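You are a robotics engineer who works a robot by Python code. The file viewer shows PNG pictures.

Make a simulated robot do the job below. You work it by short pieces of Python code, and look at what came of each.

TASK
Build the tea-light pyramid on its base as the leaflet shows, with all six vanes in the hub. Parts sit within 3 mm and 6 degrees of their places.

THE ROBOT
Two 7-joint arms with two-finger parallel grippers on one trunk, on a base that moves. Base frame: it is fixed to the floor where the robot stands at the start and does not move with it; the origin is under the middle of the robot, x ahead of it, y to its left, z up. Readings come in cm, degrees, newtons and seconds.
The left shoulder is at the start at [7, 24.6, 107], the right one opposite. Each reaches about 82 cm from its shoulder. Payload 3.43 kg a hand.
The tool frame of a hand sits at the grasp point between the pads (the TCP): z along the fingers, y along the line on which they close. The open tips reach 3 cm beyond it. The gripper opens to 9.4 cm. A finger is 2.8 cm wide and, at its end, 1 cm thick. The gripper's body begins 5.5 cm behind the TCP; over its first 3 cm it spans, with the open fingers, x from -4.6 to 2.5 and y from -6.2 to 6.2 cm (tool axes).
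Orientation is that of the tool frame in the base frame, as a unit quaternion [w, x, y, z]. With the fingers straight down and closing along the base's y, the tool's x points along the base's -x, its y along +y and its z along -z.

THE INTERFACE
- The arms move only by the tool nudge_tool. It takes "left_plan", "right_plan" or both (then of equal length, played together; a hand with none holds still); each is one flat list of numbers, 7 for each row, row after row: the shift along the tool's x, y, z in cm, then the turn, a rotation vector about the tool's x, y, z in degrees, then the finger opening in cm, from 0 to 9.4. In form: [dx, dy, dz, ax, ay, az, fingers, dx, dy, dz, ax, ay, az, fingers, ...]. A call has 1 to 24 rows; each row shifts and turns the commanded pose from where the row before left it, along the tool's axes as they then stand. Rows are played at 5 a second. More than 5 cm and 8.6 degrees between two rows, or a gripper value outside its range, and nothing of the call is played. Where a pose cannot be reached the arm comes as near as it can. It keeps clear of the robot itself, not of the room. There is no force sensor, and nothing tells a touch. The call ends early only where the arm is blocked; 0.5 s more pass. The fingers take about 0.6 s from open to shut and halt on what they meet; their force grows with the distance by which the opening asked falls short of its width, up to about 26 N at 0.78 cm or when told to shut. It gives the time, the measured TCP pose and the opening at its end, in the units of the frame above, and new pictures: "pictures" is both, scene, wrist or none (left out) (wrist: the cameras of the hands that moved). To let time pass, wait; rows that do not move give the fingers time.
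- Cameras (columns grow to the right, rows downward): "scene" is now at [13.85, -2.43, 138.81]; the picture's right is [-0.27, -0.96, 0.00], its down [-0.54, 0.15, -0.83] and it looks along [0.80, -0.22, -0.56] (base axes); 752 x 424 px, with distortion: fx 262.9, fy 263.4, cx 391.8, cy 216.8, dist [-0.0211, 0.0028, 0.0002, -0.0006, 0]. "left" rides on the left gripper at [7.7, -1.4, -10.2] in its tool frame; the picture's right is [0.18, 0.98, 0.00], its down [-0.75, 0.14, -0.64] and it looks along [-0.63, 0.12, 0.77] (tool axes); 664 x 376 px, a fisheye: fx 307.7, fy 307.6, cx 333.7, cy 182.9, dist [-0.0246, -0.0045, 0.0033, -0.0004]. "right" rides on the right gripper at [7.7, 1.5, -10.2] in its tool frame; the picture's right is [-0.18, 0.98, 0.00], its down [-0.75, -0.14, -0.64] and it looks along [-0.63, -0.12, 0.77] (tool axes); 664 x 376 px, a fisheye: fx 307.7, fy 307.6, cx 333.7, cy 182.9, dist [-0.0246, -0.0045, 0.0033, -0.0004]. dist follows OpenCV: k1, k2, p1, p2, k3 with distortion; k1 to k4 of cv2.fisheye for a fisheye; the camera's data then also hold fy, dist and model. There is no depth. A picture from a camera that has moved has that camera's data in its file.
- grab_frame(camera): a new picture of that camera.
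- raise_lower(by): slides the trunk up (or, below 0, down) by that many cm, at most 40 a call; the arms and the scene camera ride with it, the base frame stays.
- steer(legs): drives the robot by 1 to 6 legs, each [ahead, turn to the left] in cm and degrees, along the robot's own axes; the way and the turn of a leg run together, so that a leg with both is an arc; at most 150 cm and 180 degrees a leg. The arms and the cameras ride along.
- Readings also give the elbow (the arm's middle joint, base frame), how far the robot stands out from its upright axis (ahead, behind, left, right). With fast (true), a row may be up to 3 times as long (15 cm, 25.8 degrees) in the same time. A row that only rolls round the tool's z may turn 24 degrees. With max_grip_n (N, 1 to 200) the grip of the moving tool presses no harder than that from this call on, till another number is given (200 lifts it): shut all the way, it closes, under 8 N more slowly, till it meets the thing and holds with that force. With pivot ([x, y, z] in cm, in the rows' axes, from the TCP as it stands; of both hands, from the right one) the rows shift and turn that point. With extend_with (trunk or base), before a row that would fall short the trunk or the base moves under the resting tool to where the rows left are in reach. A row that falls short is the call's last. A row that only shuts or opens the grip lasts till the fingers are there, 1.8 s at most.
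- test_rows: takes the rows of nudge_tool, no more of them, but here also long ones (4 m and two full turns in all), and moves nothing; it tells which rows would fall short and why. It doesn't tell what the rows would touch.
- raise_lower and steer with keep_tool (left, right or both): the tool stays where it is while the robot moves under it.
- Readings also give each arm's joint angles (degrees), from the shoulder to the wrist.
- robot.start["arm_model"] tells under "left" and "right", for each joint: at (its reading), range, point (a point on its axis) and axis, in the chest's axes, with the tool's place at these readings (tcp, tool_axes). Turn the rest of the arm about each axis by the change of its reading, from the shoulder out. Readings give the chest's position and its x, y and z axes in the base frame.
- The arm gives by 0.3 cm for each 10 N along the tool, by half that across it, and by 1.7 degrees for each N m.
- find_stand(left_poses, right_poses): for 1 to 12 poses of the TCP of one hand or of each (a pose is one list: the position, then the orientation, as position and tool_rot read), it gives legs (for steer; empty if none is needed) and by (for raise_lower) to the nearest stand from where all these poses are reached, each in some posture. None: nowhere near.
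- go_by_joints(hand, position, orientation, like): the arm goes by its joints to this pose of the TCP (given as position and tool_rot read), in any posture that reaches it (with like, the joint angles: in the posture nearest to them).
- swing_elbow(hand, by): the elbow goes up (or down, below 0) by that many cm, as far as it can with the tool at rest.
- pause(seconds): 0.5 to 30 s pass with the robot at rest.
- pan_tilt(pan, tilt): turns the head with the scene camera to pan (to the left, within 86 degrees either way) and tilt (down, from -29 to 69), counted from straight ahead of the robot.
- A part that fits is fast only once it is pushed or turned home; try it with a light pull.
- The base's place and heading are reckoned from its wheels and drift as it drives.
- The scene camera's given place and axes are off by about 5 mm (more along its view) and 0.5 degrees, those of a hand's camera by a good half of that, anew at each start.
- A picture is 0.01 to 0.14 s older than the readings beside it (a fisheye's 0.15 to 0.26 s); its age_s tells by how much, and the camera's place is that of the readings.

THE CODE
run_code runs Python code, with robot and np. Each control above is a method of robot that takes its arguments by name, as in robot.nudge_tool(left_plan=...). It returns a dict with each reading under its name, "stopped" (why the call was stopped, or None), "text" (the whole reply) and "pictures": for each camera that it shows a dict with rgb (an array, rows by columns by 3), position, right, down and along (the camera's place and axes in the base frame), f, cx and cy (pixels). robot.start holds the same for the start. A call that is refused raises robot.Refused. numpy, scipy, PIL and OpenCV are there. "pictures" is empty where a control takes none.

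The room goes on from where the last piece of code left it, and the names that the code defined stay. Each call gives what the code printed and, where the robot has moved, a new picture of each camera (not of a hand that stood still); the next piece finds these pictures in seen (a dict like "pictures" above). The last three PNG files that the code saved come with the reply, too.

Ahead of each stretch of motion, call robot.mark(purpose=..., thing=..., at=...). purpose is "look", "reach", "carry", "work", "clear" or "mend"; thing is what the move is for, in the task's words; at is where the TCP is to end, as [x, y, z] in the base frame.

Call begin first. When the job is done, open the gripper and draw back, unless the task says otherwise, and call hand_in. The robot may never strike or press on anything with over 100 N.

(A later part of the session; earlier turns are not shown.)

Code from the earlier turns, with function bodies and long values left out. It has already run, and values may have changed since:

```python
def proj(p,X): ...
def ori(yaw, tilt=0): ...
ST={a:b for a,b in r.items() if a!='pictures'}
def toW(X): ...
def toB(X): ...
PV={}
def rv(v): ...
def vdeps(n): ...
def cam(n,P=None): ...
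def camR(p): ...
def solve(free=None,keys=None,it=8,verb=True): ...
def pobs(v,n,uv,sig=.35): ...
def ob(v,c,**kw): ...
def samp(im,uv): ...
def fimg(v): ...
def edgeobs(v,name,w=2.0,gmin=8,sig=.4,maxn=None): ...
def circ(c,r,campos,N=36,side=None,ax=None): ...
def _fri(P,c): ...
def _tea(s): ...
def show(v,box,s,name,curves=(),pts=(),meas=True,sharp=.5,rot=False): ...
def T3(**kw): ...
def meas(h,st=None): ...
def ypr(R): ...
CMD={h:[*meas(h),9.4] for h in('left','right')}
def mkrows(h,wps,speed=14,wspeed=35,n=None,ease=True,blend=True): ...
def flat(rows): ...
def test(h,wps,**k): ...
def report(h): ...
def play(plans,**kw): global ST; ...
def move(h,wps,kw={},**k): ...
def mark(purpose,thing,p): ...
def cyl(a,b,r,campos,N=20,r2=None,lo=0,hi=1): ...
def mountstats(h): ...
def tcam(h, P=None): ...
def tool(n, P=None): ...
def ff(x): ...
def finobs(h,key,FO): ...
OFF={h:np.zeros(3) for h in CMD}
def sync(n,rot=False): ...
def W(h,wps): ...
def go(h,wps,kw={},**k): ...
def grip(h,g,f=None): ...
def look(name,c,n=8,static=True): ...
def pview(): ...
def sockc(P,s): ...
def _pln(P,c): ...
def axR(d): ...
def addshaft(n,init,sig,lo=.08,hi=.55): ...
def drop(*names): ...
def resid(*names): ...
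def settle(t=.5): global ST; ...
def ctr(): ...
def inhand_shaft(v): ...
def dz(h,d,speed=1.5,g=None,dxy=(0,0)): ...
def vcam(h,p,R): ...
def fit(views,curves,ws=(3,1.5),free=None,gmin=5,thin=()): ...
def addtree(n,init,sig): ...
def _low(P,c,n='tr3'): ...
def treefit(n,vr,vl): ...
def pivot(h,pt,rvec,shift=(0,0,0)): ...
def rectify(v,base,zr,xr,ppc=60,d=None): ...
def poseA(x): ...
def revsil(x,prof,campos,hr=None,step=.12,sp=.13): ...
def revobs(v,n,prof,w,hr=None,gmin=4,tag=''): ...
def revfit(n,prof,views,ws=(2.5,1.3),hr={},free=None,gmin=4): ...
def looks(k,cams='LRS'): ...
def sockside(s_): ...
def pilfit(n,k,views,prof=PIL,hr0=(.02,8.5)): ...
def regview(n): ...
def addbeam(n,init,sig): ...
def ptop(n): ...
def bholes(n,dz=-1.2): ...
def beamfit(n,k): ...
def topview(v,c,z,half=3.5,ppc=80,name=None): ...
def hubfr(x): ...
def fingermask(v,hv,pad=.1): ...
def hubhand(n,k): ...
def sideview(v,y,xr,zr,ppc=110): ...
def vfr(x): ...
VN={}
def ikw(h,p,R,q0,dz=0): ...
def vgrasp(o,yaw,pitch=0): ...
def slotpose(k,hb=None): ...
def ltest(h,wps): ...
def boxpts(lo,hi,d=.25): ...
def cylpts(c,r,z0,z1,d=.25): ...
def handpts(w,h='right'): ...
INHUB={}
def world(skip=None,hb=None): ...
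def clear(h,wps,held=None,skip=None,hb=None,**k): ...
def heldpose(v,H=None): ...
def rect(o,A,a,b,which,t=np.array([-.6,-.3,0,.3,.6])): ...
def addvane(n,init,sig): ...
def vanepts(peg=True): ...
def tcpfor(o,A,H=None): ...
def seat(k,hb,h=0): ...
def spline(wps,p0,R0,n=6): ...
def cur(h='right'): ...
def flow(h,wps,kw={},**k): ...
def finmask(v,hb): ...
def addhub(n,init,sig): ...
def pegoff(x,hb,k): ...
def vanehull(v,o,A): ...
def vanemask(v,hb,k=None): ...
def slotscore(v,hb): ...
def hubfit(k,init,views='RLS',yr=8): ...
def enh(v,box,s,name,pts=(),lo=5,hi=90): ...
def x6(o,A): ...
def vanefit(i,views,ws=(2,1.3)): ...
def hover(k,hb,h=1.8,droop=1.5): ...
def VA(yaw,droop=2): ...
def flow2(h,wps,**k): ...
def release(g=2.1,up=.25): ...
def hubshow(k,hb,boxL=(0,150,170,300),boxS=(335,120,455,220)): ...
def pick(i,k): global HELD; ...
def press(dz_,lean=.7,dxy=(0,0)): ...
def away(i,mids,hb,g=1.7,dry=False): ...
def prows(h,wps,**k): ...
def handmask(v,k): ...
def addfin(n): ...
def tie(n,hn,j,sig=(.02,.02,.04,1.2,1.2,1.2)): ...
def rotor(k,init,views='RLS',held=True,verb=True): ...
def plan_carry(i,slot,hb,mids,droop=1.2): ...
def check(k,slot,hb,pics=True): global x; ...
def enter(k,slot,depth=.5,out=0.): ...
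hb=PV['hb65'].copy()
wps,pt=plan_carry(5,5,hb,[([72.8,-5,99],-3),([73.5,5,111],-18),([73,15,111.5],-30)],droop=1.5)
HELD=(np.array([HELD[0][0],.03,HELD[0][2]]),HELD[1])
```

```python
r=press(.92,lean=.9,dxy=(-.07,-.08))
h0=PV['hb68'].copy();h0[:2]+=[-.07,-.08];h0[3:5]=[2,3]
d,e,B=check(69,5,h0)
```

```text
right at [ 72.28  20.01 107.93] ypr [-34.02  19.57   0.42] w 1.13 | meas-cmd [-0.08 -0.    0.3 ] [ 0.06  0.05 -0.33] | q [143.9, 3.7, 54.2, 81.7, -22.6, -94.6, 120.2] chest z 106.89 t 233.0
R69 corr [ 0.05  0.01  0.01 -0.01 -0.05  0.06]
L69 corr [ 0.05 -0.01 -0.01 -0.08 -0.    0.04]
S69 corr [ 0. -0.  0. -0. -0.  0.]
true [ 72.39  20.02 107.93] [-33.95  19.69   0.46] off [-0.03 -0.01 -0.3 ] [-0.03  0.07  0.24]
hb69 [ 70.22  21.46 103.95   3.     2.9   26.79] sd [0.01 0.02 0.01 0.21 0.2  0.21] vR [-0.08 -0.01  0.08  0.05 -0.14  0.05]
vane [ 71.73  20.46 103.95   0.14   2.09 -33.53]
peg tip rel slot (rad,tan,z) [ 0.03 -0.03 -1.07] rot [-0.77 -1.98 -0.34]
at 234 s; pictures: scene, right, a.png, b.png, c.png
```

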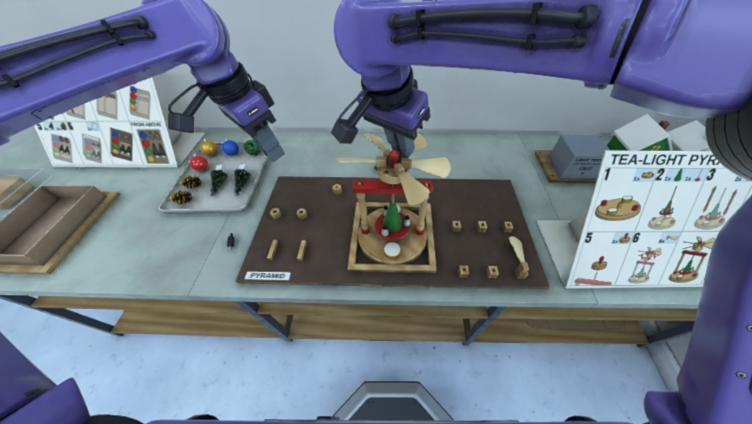

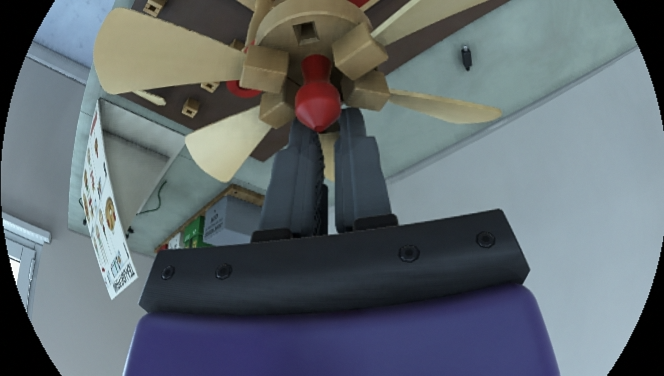

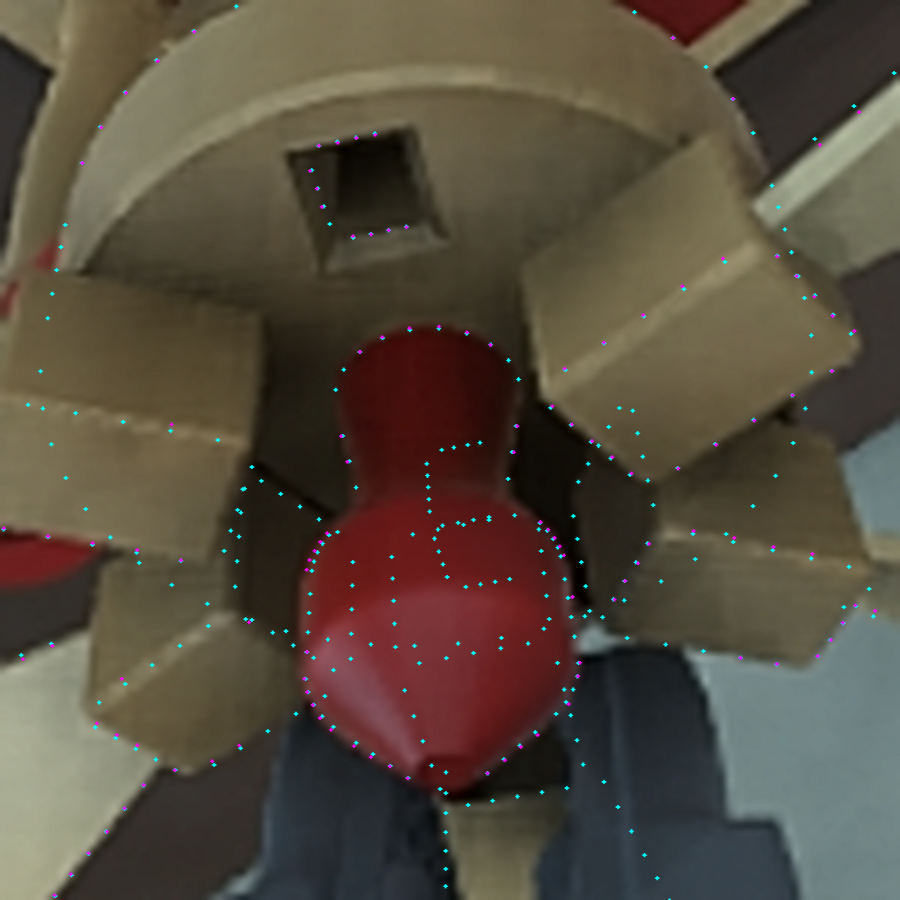

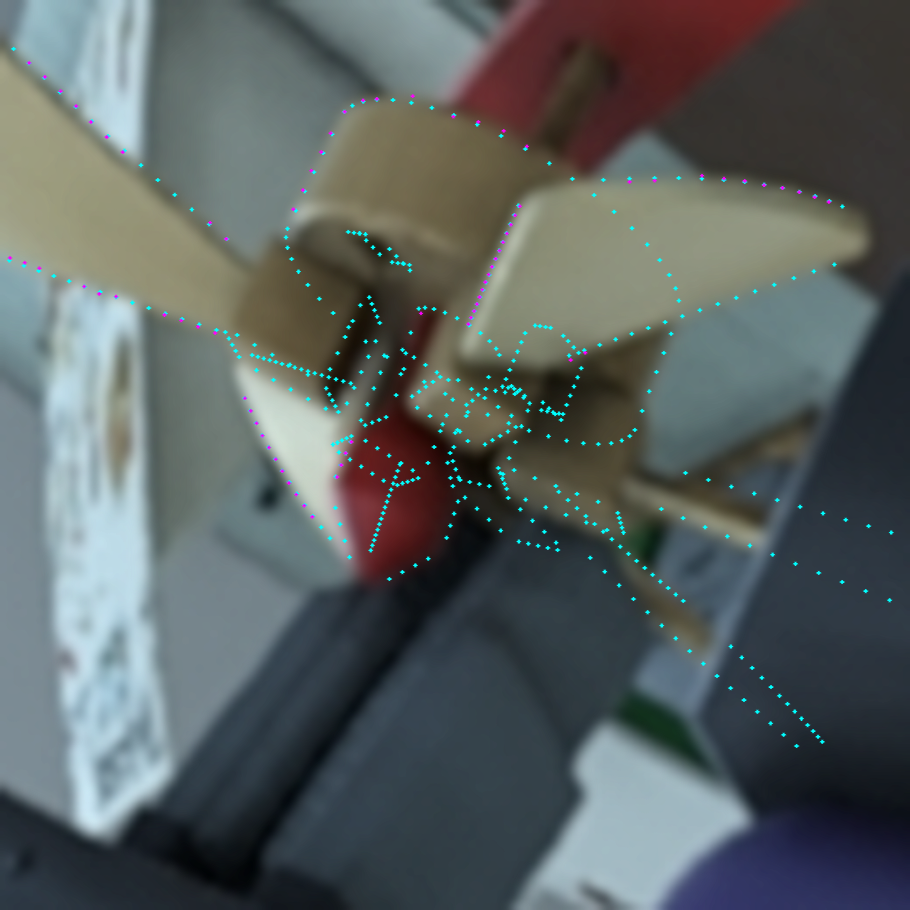

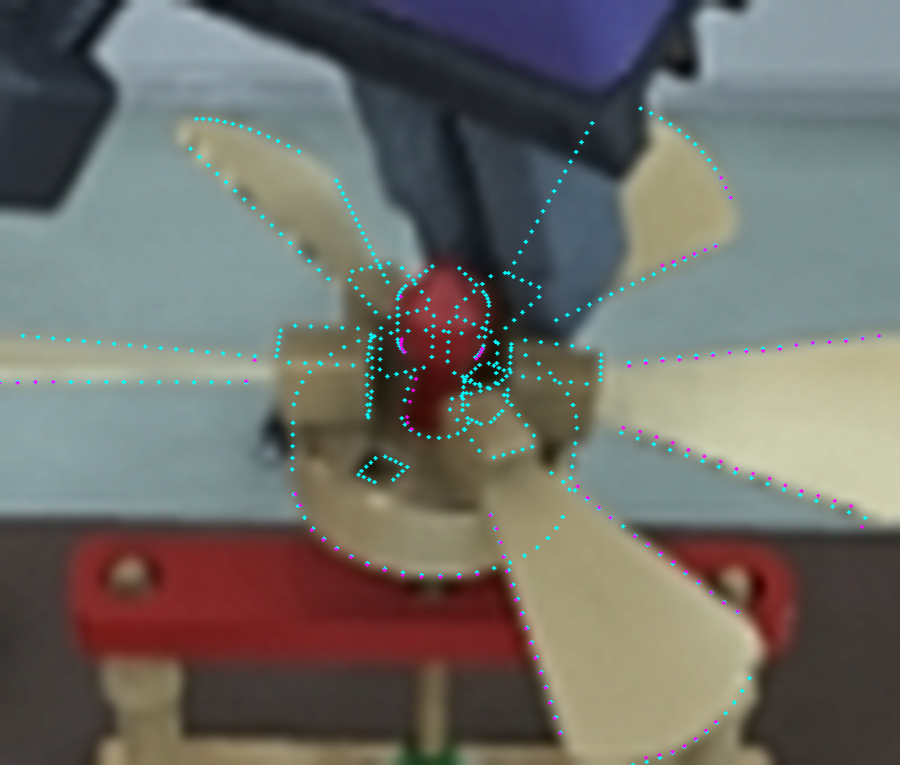

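```python
INHUB[5]=5;HELD=None
hb=np.array([70.26,21.46,103.94,1.3,2,26.8])
wps,pg,p0=away(2,[([68,8,115],-20),([61,-6.5,105],-3)],hb,g=1.55)
```

```text
clearances: {'hand-frame': (3.99, 0), 'hand-hub': (1.54, 0), 'hand-finial': (0.82, 0), 'hand-in0': (0.48, 0), 'hand-in3': (2.24, 0), 'hand-in4': (0.38, 0), 'hand-in1': (2.27, 0), 'hand-in5': (0.18, 0)}
23 [1.55 1.55 1.55 1.55 1.55 1.55 2.1  2.1  2.1  2.1  2.1  2.1  2.1  2.1  2.1  2.1  2.1  2.1  2.1  2.1  2.1  2.1  2.1 ]
every row is in reach
at 234 s; pictures: scene
```

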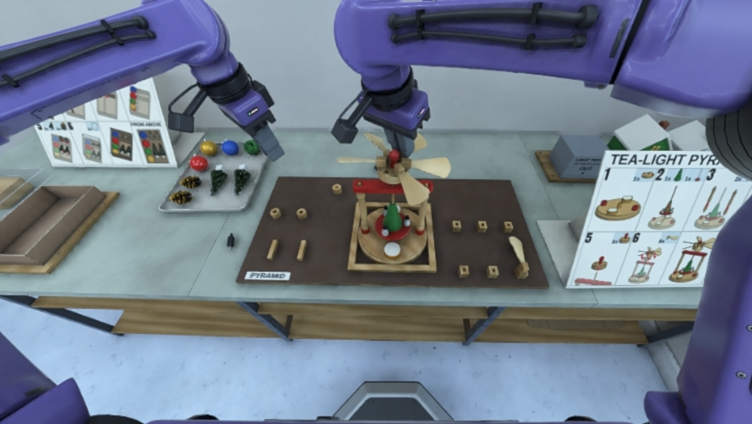

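```python
mark('clear','vane',p0+[0,0,5])
release(1.55)
mark('reach','vane',pg)
r=flow2('right',wps,vmax=17,a0=12)
looks(70,'RLS');sync('R70')
print(PV['vn2']);v=vanefit(2,['R70'])
show('R70',(250,10,420,190),5,'a.png',VN[2])
cs=rotor(70,hb,'LS')
show('L70',(0,150,170,300),6,'b.png',cs);show('S70',(325,115,465,220),8,'c.png',cs)
print(ltest('right',[(CMD['right'][0]-[0,0,2.7],CMD['right'][1])]))
```

```text
right at [ 72.39  19.95 107.95] ypr [-33.91  19.58   0.4 ] w 1.49 | meas-cmd [ 0.03 -0.06  0.07] [ 0.04  0.05 -0.23] | q [143.9, 3.6, 54.2, 81.4, -22.4, -94.8, 120.0] chest z 106.88 t 235.1
right at [60.56 -7.38 89.94] ypr [-0.87 19.83 -0.03] w 2.09 | meas-cmd [-0.14  0.02  0.11] [-0.03  0.17 -0.32] | q [139.6, 87.7, 42.1, 140.7, -75.7, -93.5, 83.2] chest z 106.81 t 240.0
R70 corr [-0.   -0.09  0.09  0.02 -0.    0.03]
L70 corr [ 0.06  0.   -0.   -0.09  0.    0.03]
S70 corr [-0.    0.01  0.01 -0.01  0.   -0.  ]
true [60.56 -7.45 90.04] [-0.82 19.79  0.02] off [ 0.15  0.05 -0.21] [-0.02 -0.21  0.25]
[59.98 -7.41 83.41  0.63  2.22 -0.56]
vn2 [59.98 -7.4  83.4  -0.11  1.96 -0.4 ]
hb70 [ 70.31  21.36 103.92   1.79   2.24  26.27] sd [0.01 0.02 0.01 0.4  0.33 0.4 ] vR [-0.   -0.09  0.09  0.02 -0.    0.03]
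every row is in reach
at 240 s; pictures: scene, right, a.png, b.png, c.png
```

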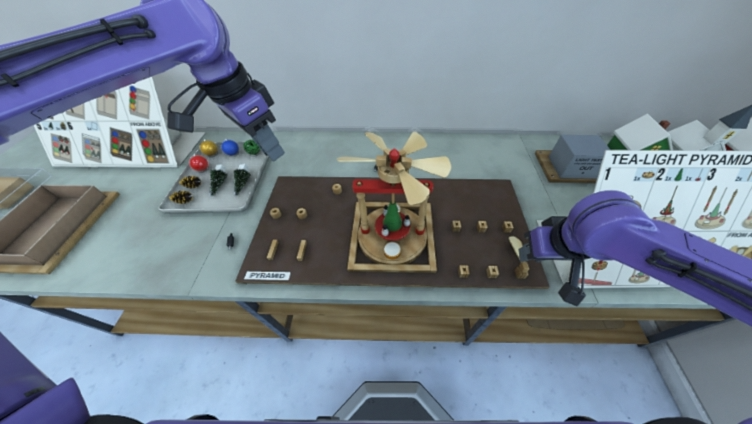

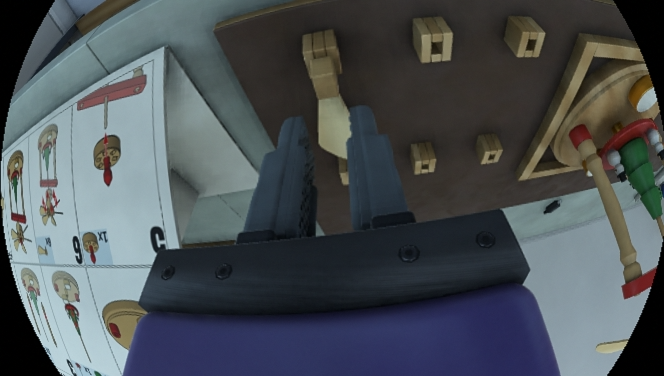

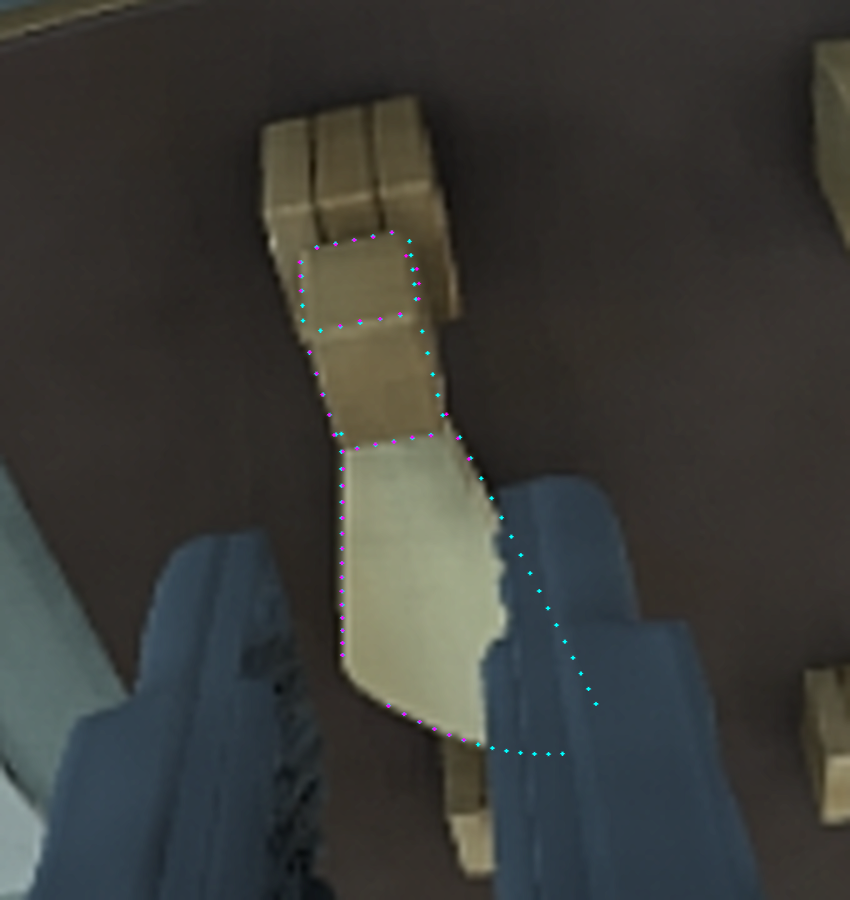

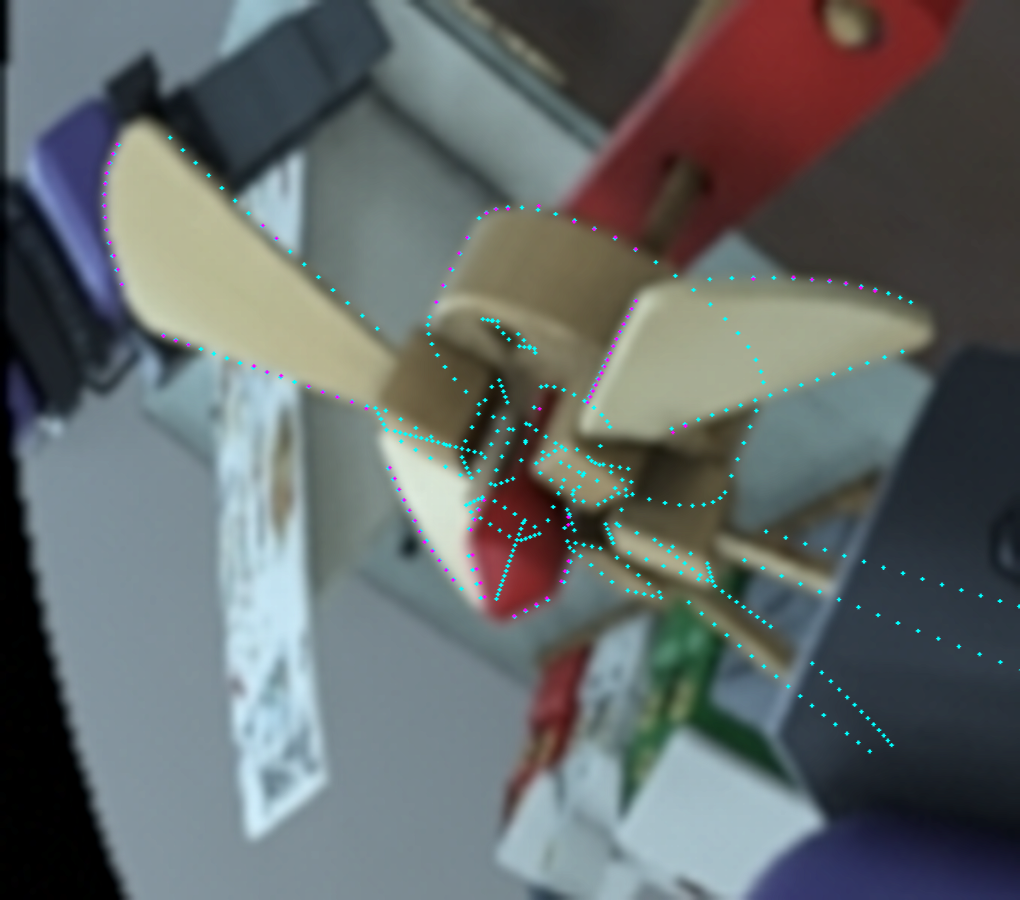

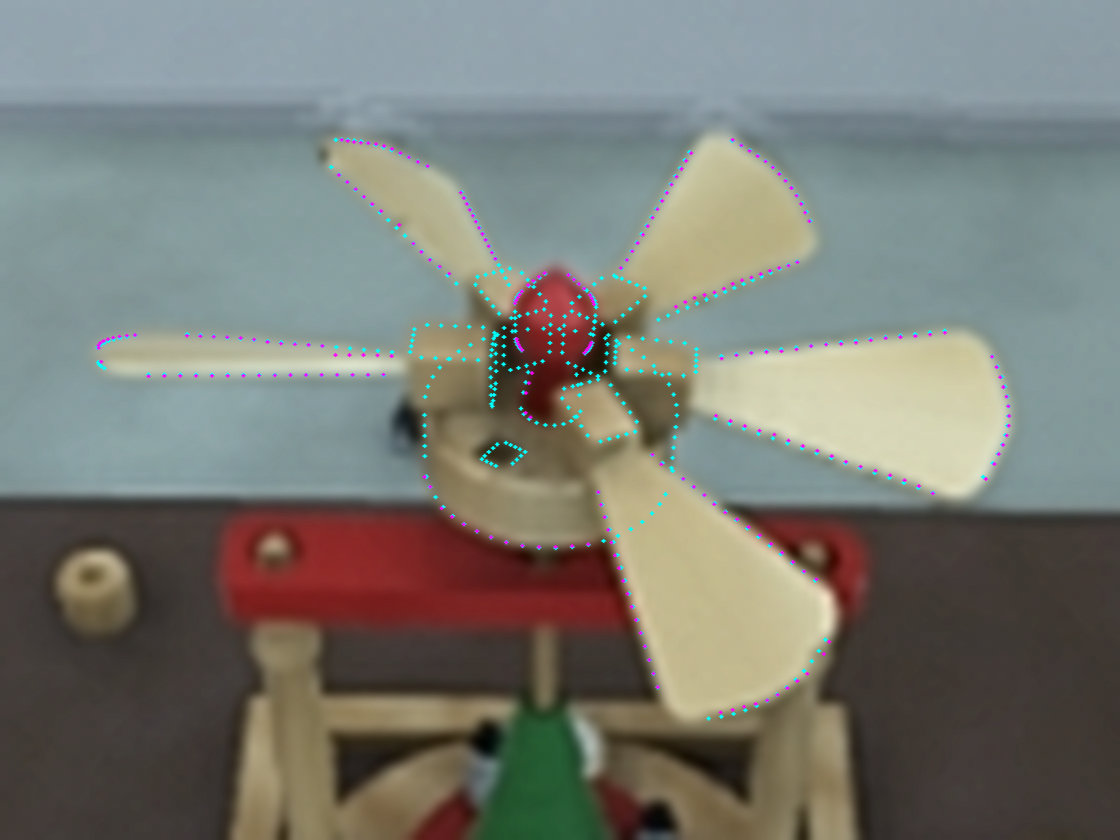

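```python
print(toW(ST['right_elbow']))
OFF['right'][0]=.1;OFF['right'][1]=.03
pick(2,71)
HELD=(np.array([HELD[0][0],.03,HELD[0][2]]),HELD[1])
hb=PV['hb70'].copy()
wps,pt=plan_carry(2,2,hb,[([60.5,-6,98],10),([62,2,111],60),([65.5,15,112],115)],droop=.8)
```

```text
[ 31.63 -31.88 108.04]
right at [60.67 -7.28 87.38] ypr [-0.3  20.16  0.04] w 1.12 | meas-cmd [-0.1   0.09  0.08] [ 0.03 -0.16  0.11] | q [136.7, 87.6, 39.4, 140.7, -82.6, -88.5, 82.0] chest z 106.81 t 242.7
R71 corr [ 0.01 -0.12  0.08  0.02 -0.02 -0.01]
true [60.68 -7.41 87.47] [-0.21 20.24 -0.08] off [ 0.08  0.03 -0.17] [ 0.08  0.24 -0.16]
vn2 [59.98 -7.4  83.4  -0.07  1.94 -0.34]
held [2.07 0.01 3.58]
[ 68.82  22.36 105.81] 146.27705634893317
clearances: {'vane-finial': (0.56, 69), 'vane-in3': (0.57, 69), 'hand-finial': (1.35, 69), 'vane-in1': (0.56, 69), 'vane-hub': (0.58, 69), 'vane-in0': (1.91, 69), 'vane-in4': (1.92, 69), 'hand-in3': (1.35, 69), 'hand-in1': (1.32, 69), 'vane-in5': (2.88, 69), 'hand-hub': (2.55, 69), 'hand-in0': (2.82, 69), 'hand-in4': (2.82, 69), 'vane-frame': (2.92, 69), 'hand-in5': (3.97, 69)}
30 7.890496497722352
every row is in reach
at 243 s; pictures: scene, right, a.png
```

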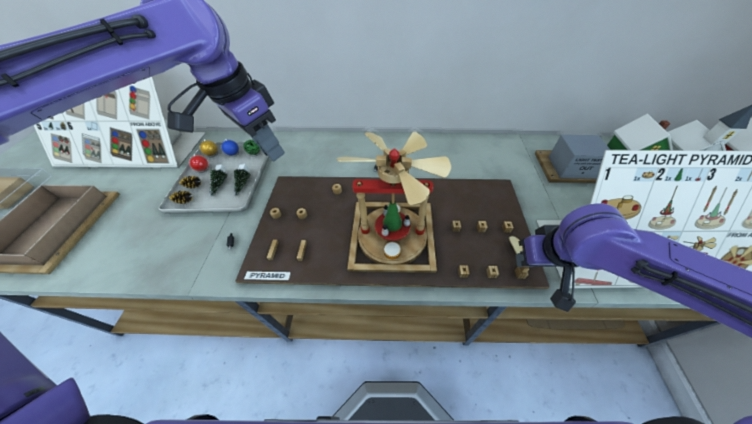

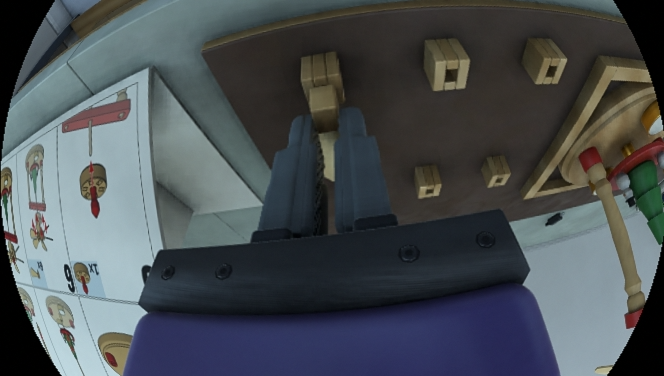

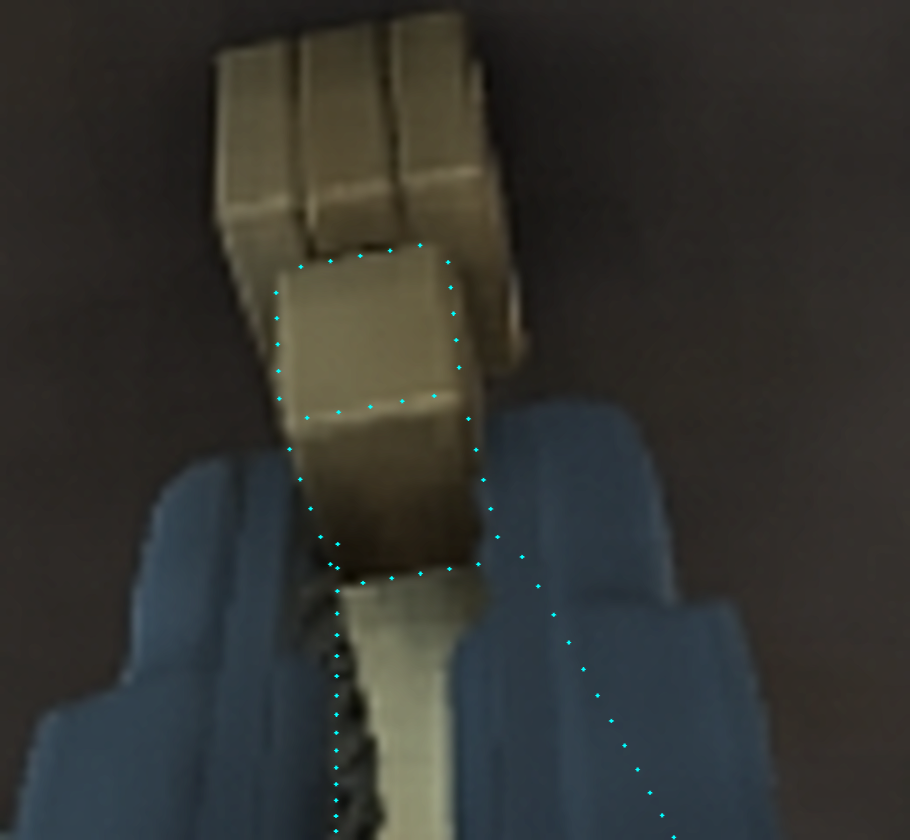

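```python
mark('carry','vane',pt)
OFF['right']=np.array([.03,-.02,-.08])
r=flow2('right',wps,vmax=17,a0=12,a1=8)
d,e,B=check(72,2,hb)
```

```text
rows 16 17
right at [ 62.91   4.61 114.46] ypr [67.06 20.34  0.29] w 1.11 | meas-cmd [0.04 0.11 0.1 ] [ 0.26  0.2  -0.13] | q [144.6, 55.8, 70.1, 108.9, -16.0, -103.5, 19.0] chest z 107.14 t 246.9
right at [ 68.33  22.68 109.93] ypr [146.11  21.29   0.31] w 1.11 | meas-cmd [ 0.03 -0.06  0.11] [-0.3   0.09 -0.16] | q [116.6, 12.3, 85.7, 66.4, -0.2, -126.3, -41.2] chest z 106.98 t 250.7
R72 corr [-0.05  0.01 -0.    0.01  0.01  0.04]
L72 corr [ 0.06  0.01 -0.02 -0.07 -0.03  0.04]
S72 corr [ 0.    0.01 -0.   -0.    0.   -0.  ]
true [ 68.26  22.7  109.95] [146.15  21.3    0.35] off [ 0.04  0.04 -0.13] [ 0.33 -0.12  0.1 ]
hb72 [ 70.34  21.38 103.93   2.02   1.65  26.16] sd [0.02 0.02 0.01 0.29 0.31 0.32] vR [-0.02  0.05  0.02 -0.04  0.04  0.02]
vane [ 68.78  22.33 105.89   0.39   0.55 145.79]
peg tip rel slot (rad,tan,z) [0.02 0.08 0.68] rot [ 1.15  3.05 -0.37]
at 251 s; pictures: scene, right, a.png, b.png, c.png
```

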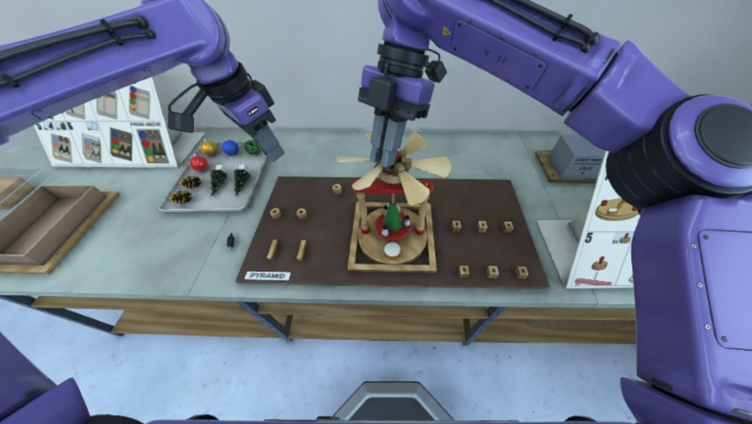

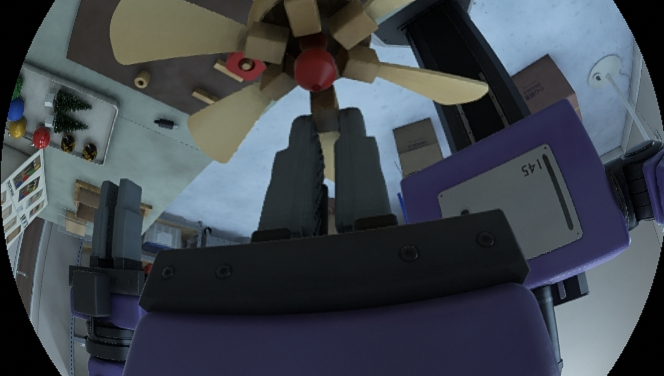

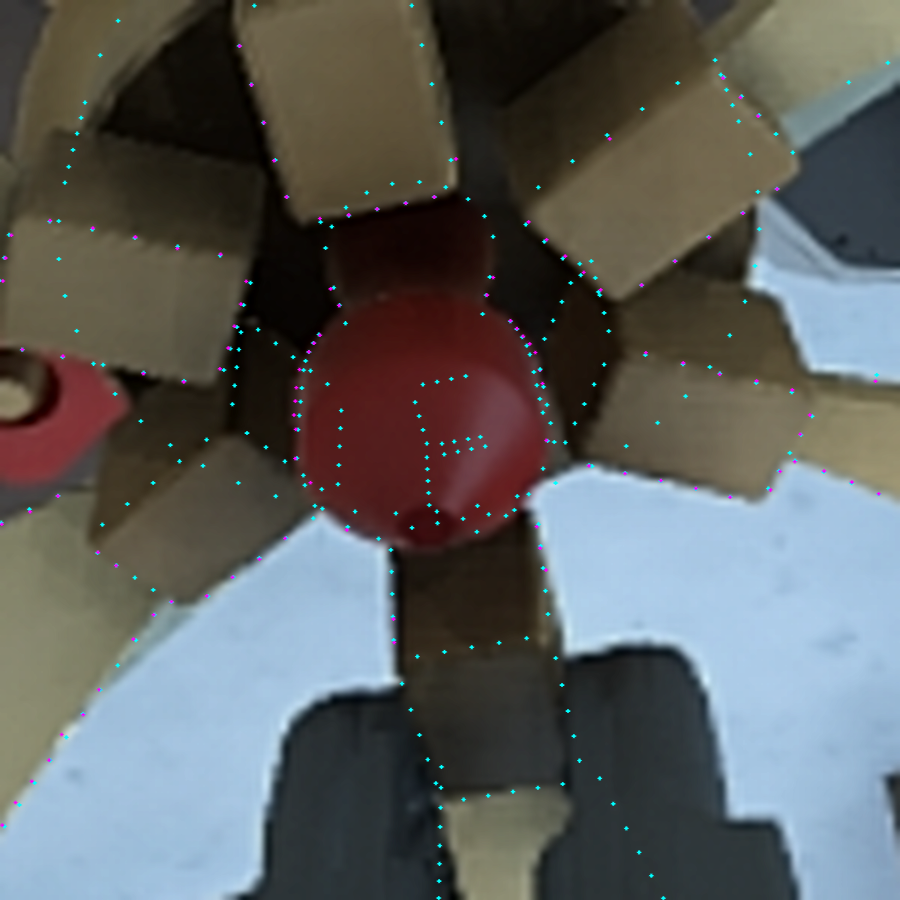

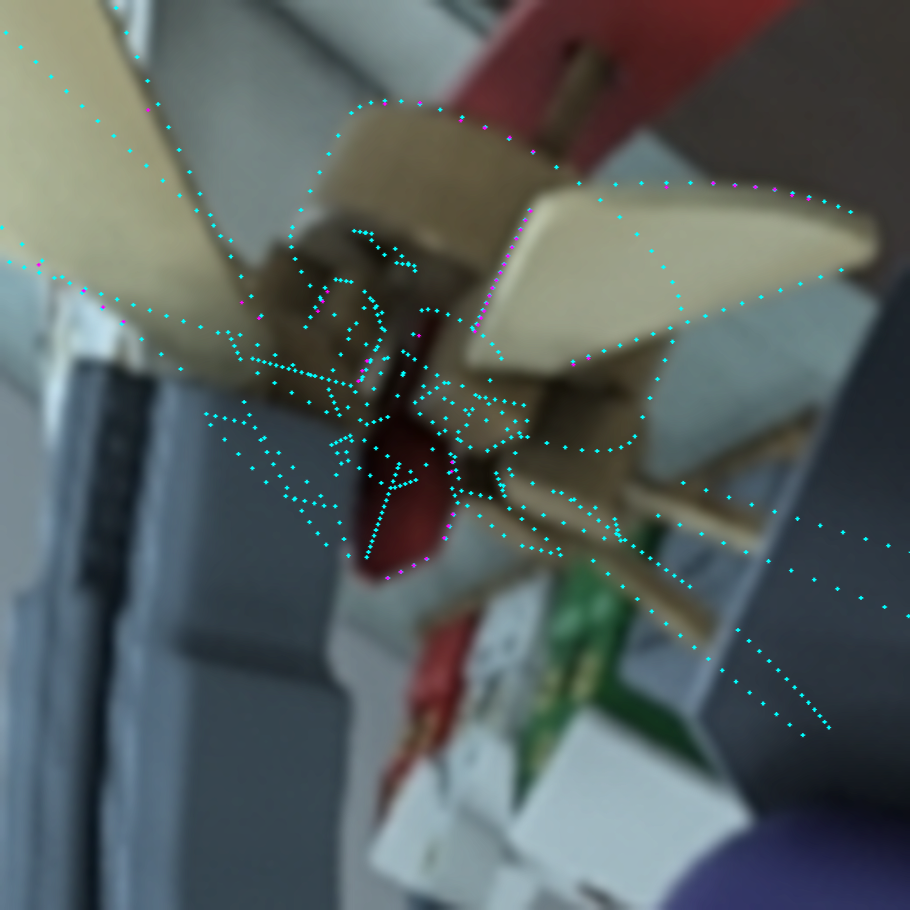

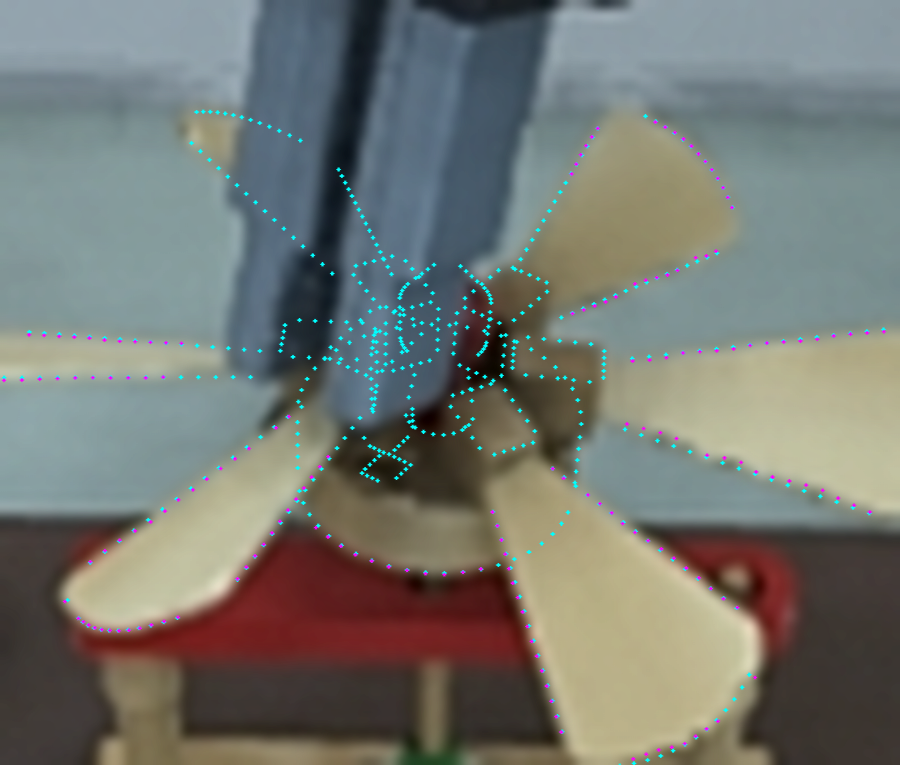

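```python
r=enter(72,2,out=.02)
d,e,B=check(73,2,PV['hb72'],pics=False)
show('R73',(215,0,425,170),5,'a.png')
```

```text
shift [0.03 0.09 0.  ] height 0.682852987326271
right at [ 68.43  22.85 108.67] ypr [146.11  21.29   0.31] w 1.11 | meas-cmd [0.1  0.02 0.03] [-0.3   0.09 -0.16] | q [114.3, 13.0, 87.3, 68.0, -3.3, -125.2, -41.0] chest z 107.07 t 252.8
R73 corr [-0.04  0.05 -0.05  0.02  0.    0.05]
L73 corr [ 0.06  0.01 -0.02 -0.07 -0.04  0.04]
S73 corr [-0.01  0.   -0.01  0.   -0.02  0.  ]
true [ 68.37  22.87 108.63] [146.21  21.29   0.3 ] off [-0.04 -0.05  0.01] [ 0.3  -0.09  0.06]
hb73 [ 70.34  21.37 103.94   1.93   0.95  26.2 ] sd [0.01 0.02 0.01 0.28 0.3  0.32] vR [-0.06 -0.02  0.12 -0.07  0.06  0.05]
vane [ 68.83  22.39 104.76   0.26   0.03 146.28]
peg tip rel slot (rad,tan,z) [-0.02  0.01 -0.45] rot [1.34 1.89 0.08]
at 253 s; pictures: scene, right, a.png
```

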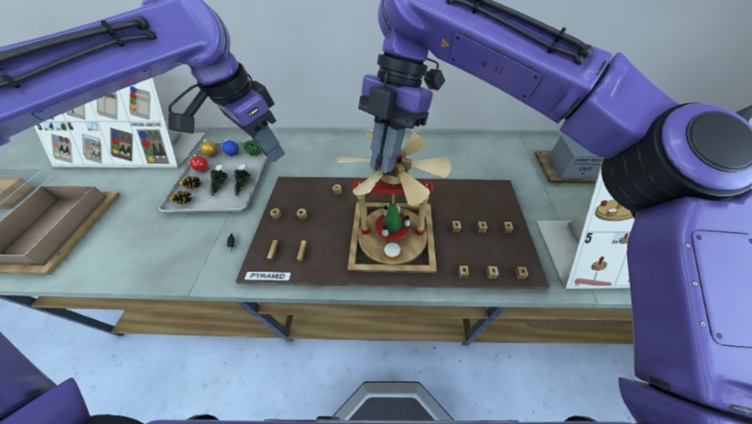

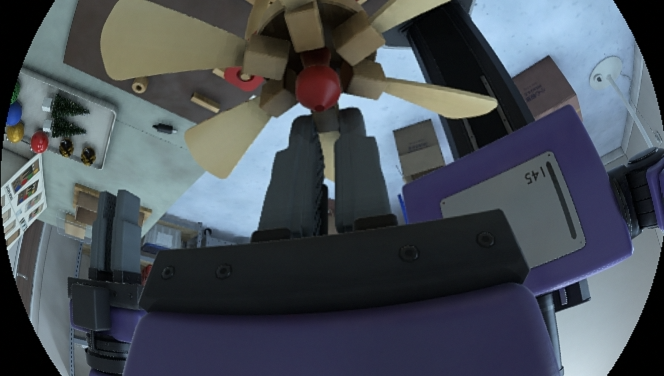

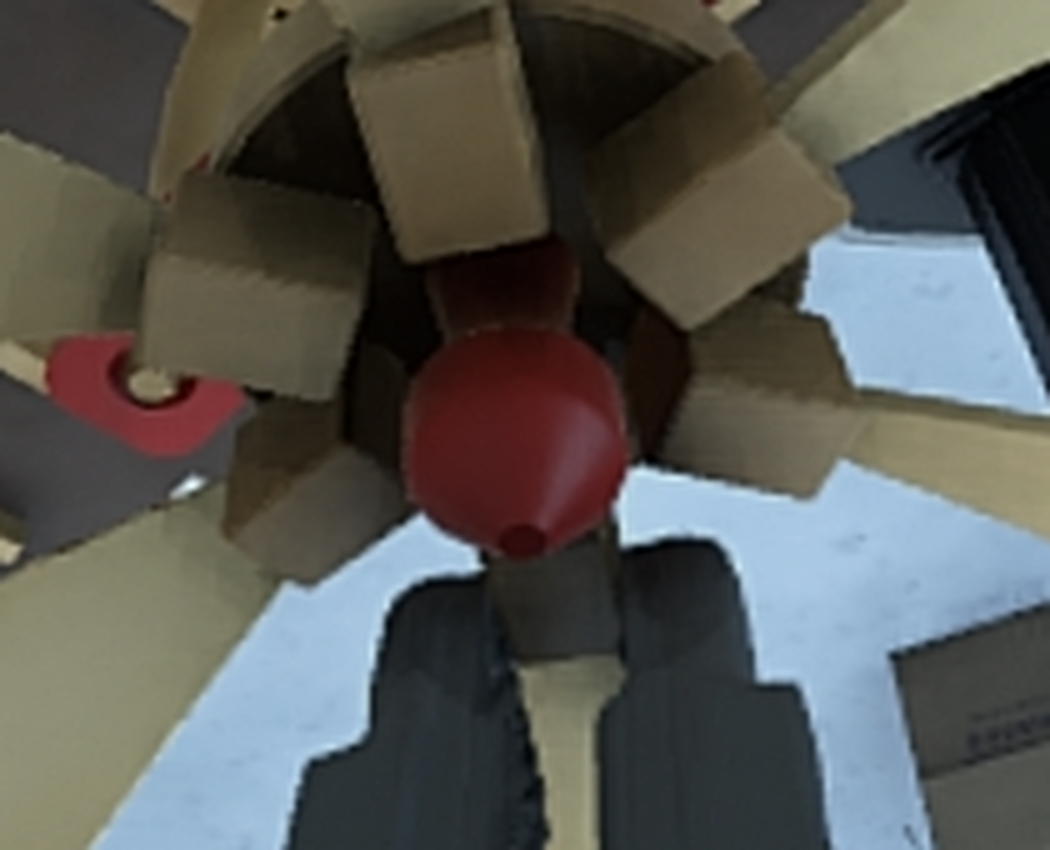

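```python
r=press(.98,lean=1.8,dxy=(-.08,.14))
h0=PV['hb73'].copy();h0[:2]+=[-.08,.14];h0[3:5]=[-2,-3]
d,e,B=check(74,2,h0)
```

```text
right at [ 68.25  23.   107.94] ypr [146.45  19.57  -0.18] w 1.12 | meas-cmd [ 0.11 -0.04  0.3 ] [ 0.13 -0.1   0.  ] | q [114.0, 13.6, 87.2, 70.4, -6.5, -122.7, -41.9] chest z 107.07 t 255.0
R74 corr [-0.15  0.01  0.01 -0.04  0.06  0.02]
L74 corr [ 0.04  0.01 -0.02 -0.12 -0.01  0.04]
S74 corr [-0.01  0.01 -0.01 -0.   -0.02 -0.  ]
true [ 68.07  23.01 107.95] [146.41  19.62  -0.09] off [ 0.07  0.03 -0.31] [-0.08  0.01  0.  ]
hb74 [ 70.21  21.51 103.95  -2.43  -3.2   25.99] sd [0.01 0.02 0.01 0.22 0.28 0.32] vR [-0.16 -0.01  0.03 -0.04  0.06  0.03]
vane [ 68.68  22.54 103.93  -0.32   2.29 146.32]
peg tip rel slot (rad,tan,z) [ 0.06 -0.01 -1.08] rot [-0.56 -1.72  0.31]
at 256 s; pictures: scene, right, a.png, b.png, c.png
```

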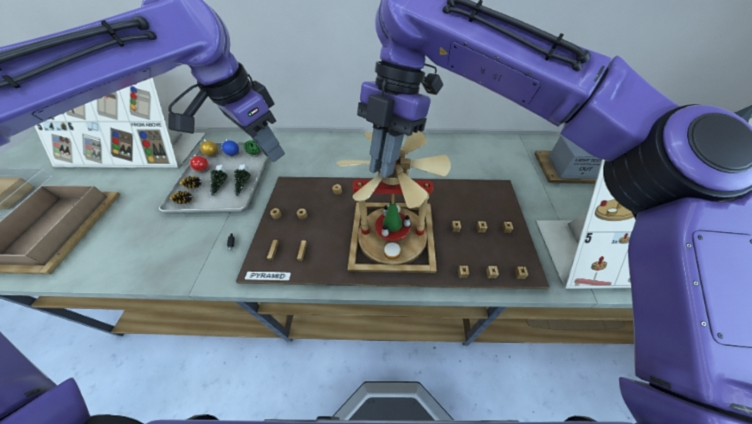

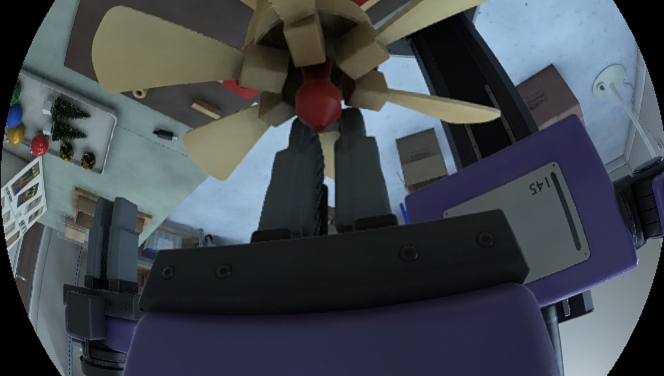

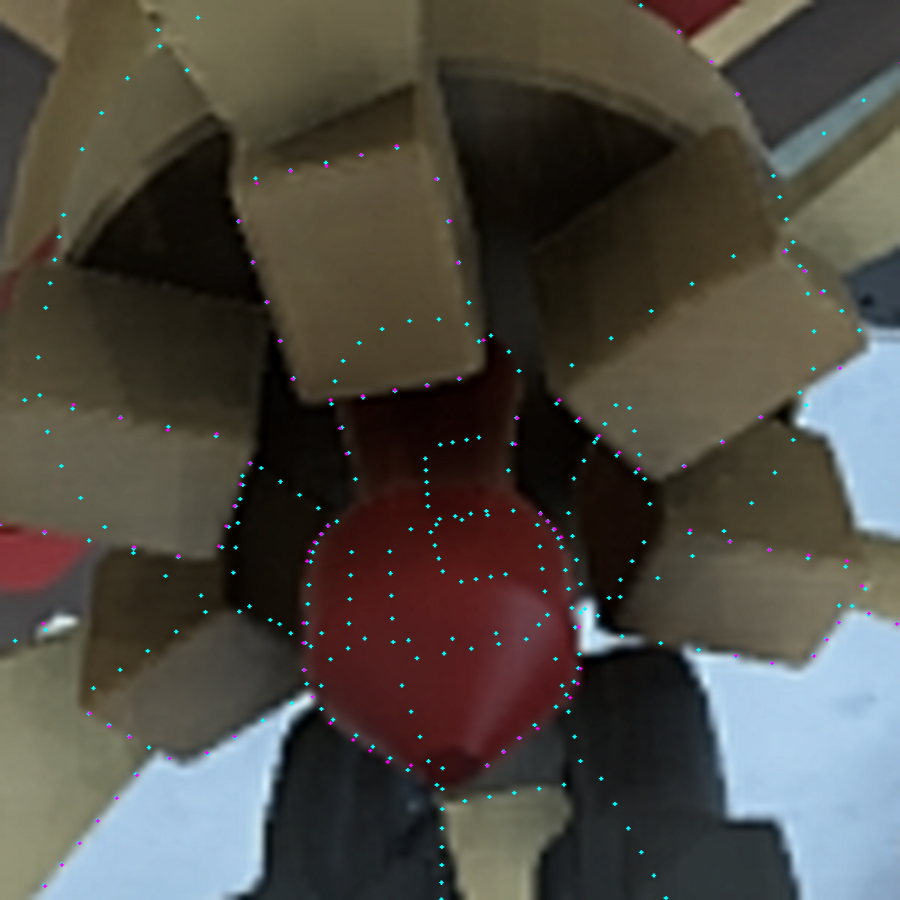

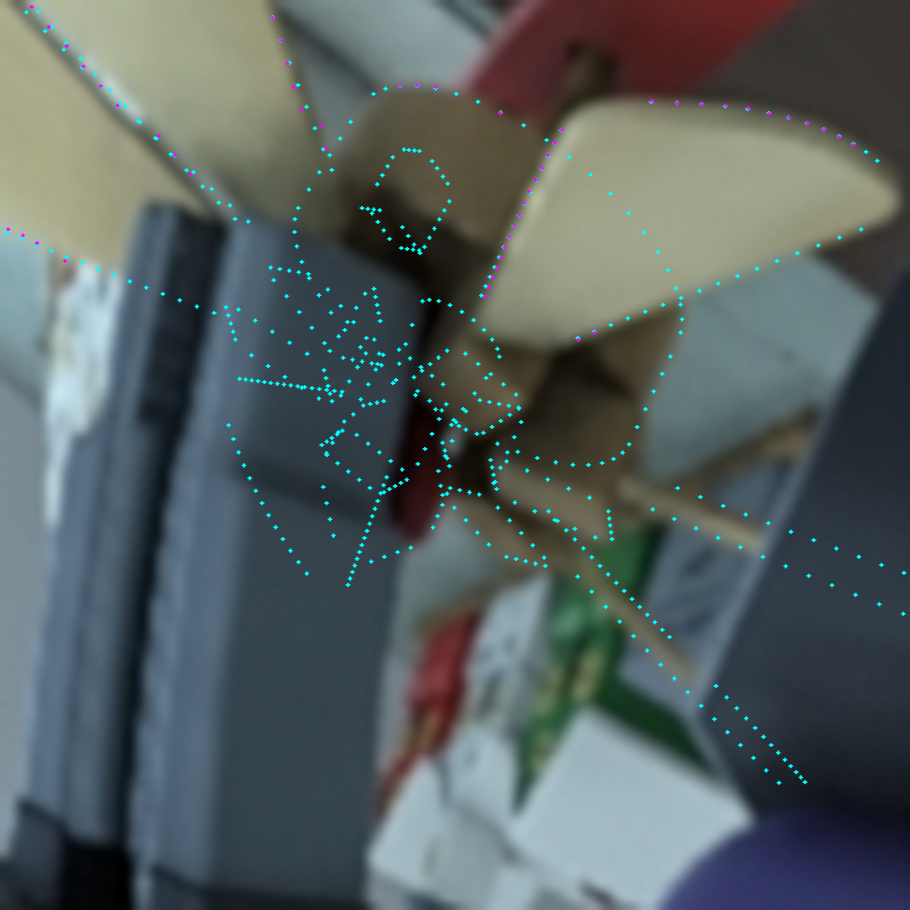

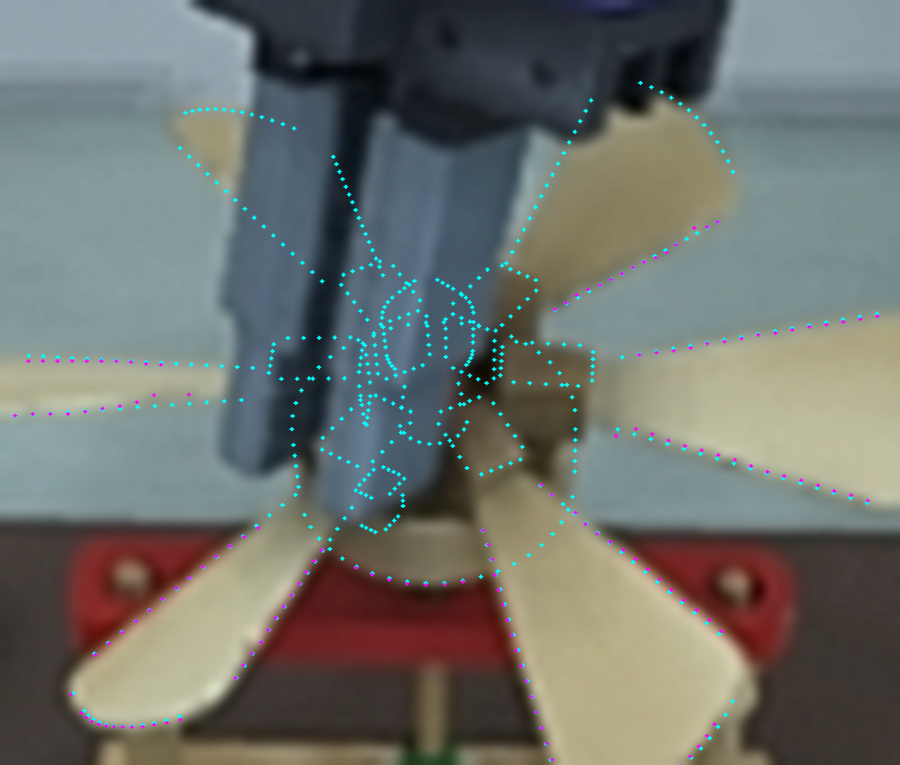

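```python
INHUB[2]=2;HELD=None
hb=np.array([70.24,21.51,103.94,-1,-1,26.0])
OFFk=np.array([0.03,.02,-.04]);p0,R0=CMD['right'][0]+[0,0,.25]-OFFk,CMD['right'][1];out=R0[:,2]*[1,1,0];out/=np.linalg.norm(out)
pe=np.array([60.5,0,116.])
wps0=[(p0+out*.1+[0,0,3],R0,1.55),(p0+out*.4+[0,0,8.5],R0,1.55),(pe,ori(70,20),8.0)]
keep=list(CMD['right']);OFF['right']=OFFk;CMD['right']=[p0+OFFk,R0,1.55]
wps=spline(wps0,p0,R0);clear('right',W('right',wps),hb=hb)
rows,poses=prows('right',W('right',wps),vmax=17,a0=12,a1=20);print(len(rows),rows[:,6]);CMD['right']=keep
t=ltest('right',[poses[i][:2] for i in range(1,len(poses),2)]+[poses[-1][:2]]);print(t)
assert 'every row' in t
mark('clear','vane',pe)
release(1.55)
rows,poses=prows('right',W('right',wps),vmax=17,a0=12,a1=20)
gl=np.where(rows[:,6]>5,8.0,CMD['left'][2]);lrows=np.c_[np.zeros((len(rows),6)),gl];lposes=[(CMD['left'][0],CMD['left'][1],float(g)) for g in gl]
r=play({'right':(rows,poses),'left':(lrows,lposes)})
looks(75,'RLS');sync('R75')
cs=rotor(75,hb,'RLS')
uv=proj(cam('R75'),np.array([[70.26,21.5,104.]])).ravel();print(uv)
show('R75',(uv[0]-100,max(uv[1]-170,0),uv[0]+100,uv[1]+60),4,'a.png')
show('L75',(0,60,220,310),4,'b.png');show('S75',(325,115,465,285),6,'c.png')
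```

```text
clearances: {'hand-frame': (3.83, 0), 'hand-hub': (1.27, 0), 'hand-finial': (0.86, 0), 'hand-in0': (2.27, 0), 'hand-in3': (0.45, 0), 'hand-in4': (2.25, 0), 'hand-in1': (0.42, 0), 'hand-in5': (3.4, 0), 'hand-in2': (0.12, 0)}
17 [1.55 1.55 1.55 1.55 1.55 1.55 1.55 1.55 1.55 1.55 8.   8.   8.   8.   8.   8.   8.  ]
every row is in reach
right at [ 68.27  23.02 107.99] ypr [146.43  19.52  -0.08] w 1.56 | meas-cmd [ 0.14 -0.02  0.1 ] [ 0.02 -0.08  0.02] | q [114.2, 13.5, 87.1, 70.3, -6.3, -122.8, -41.9] chest z 107.06 t 256.4
right at [ 60.47   0.06 116.  ] ypr [69.8  19.99  0.11] w 7.98 | meas-cmd [-0.06  0.04  0.04] [ 0.02  0.1  -0.16] | q [147.9, 63.0, 70.7, 109.8, -9.6, -114.0, 19.2] chest z 107.1 t 260.2
left at [ 74.14  45.04 106.08] ypr [-42.3    9.82  -0.09] w 8.03 | meas-cmd [0.14 0.14 0.14] [ 0.06  0.19 -0.31] | q [137.7, 45.2, 54.9, 91.4, -27.2, -98.3, 23.8] chest z 107.1 t 260.2
R75 corr [-0.06 -0.06  0.13  0.06  0.1  -0.02]
L75 corr [ 0.07  0.03 -0.03 -0.1  -0.01  0.03]
S75 corr [-0.    0.01  0.   -0.01 -0.    0.  ]
true [ 60.43   0.05 116.13] [69.96 20.04  0.23] off [ 0.1  -0.03 -0.17] [-0.11 -0.19 -0.04]
hb75 [ 70.25  21.51 103.94  -0.1    0.21  26.1 ] sd [0.01 0.02 0.01 0.35 0.3  0.33] vR [-0.03 -0.1   0.1   0.1   0.11  0.01]
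[342.71 189.31]
at 261 s; pictures: scene, right, left, a.png, b.png, c.png
```

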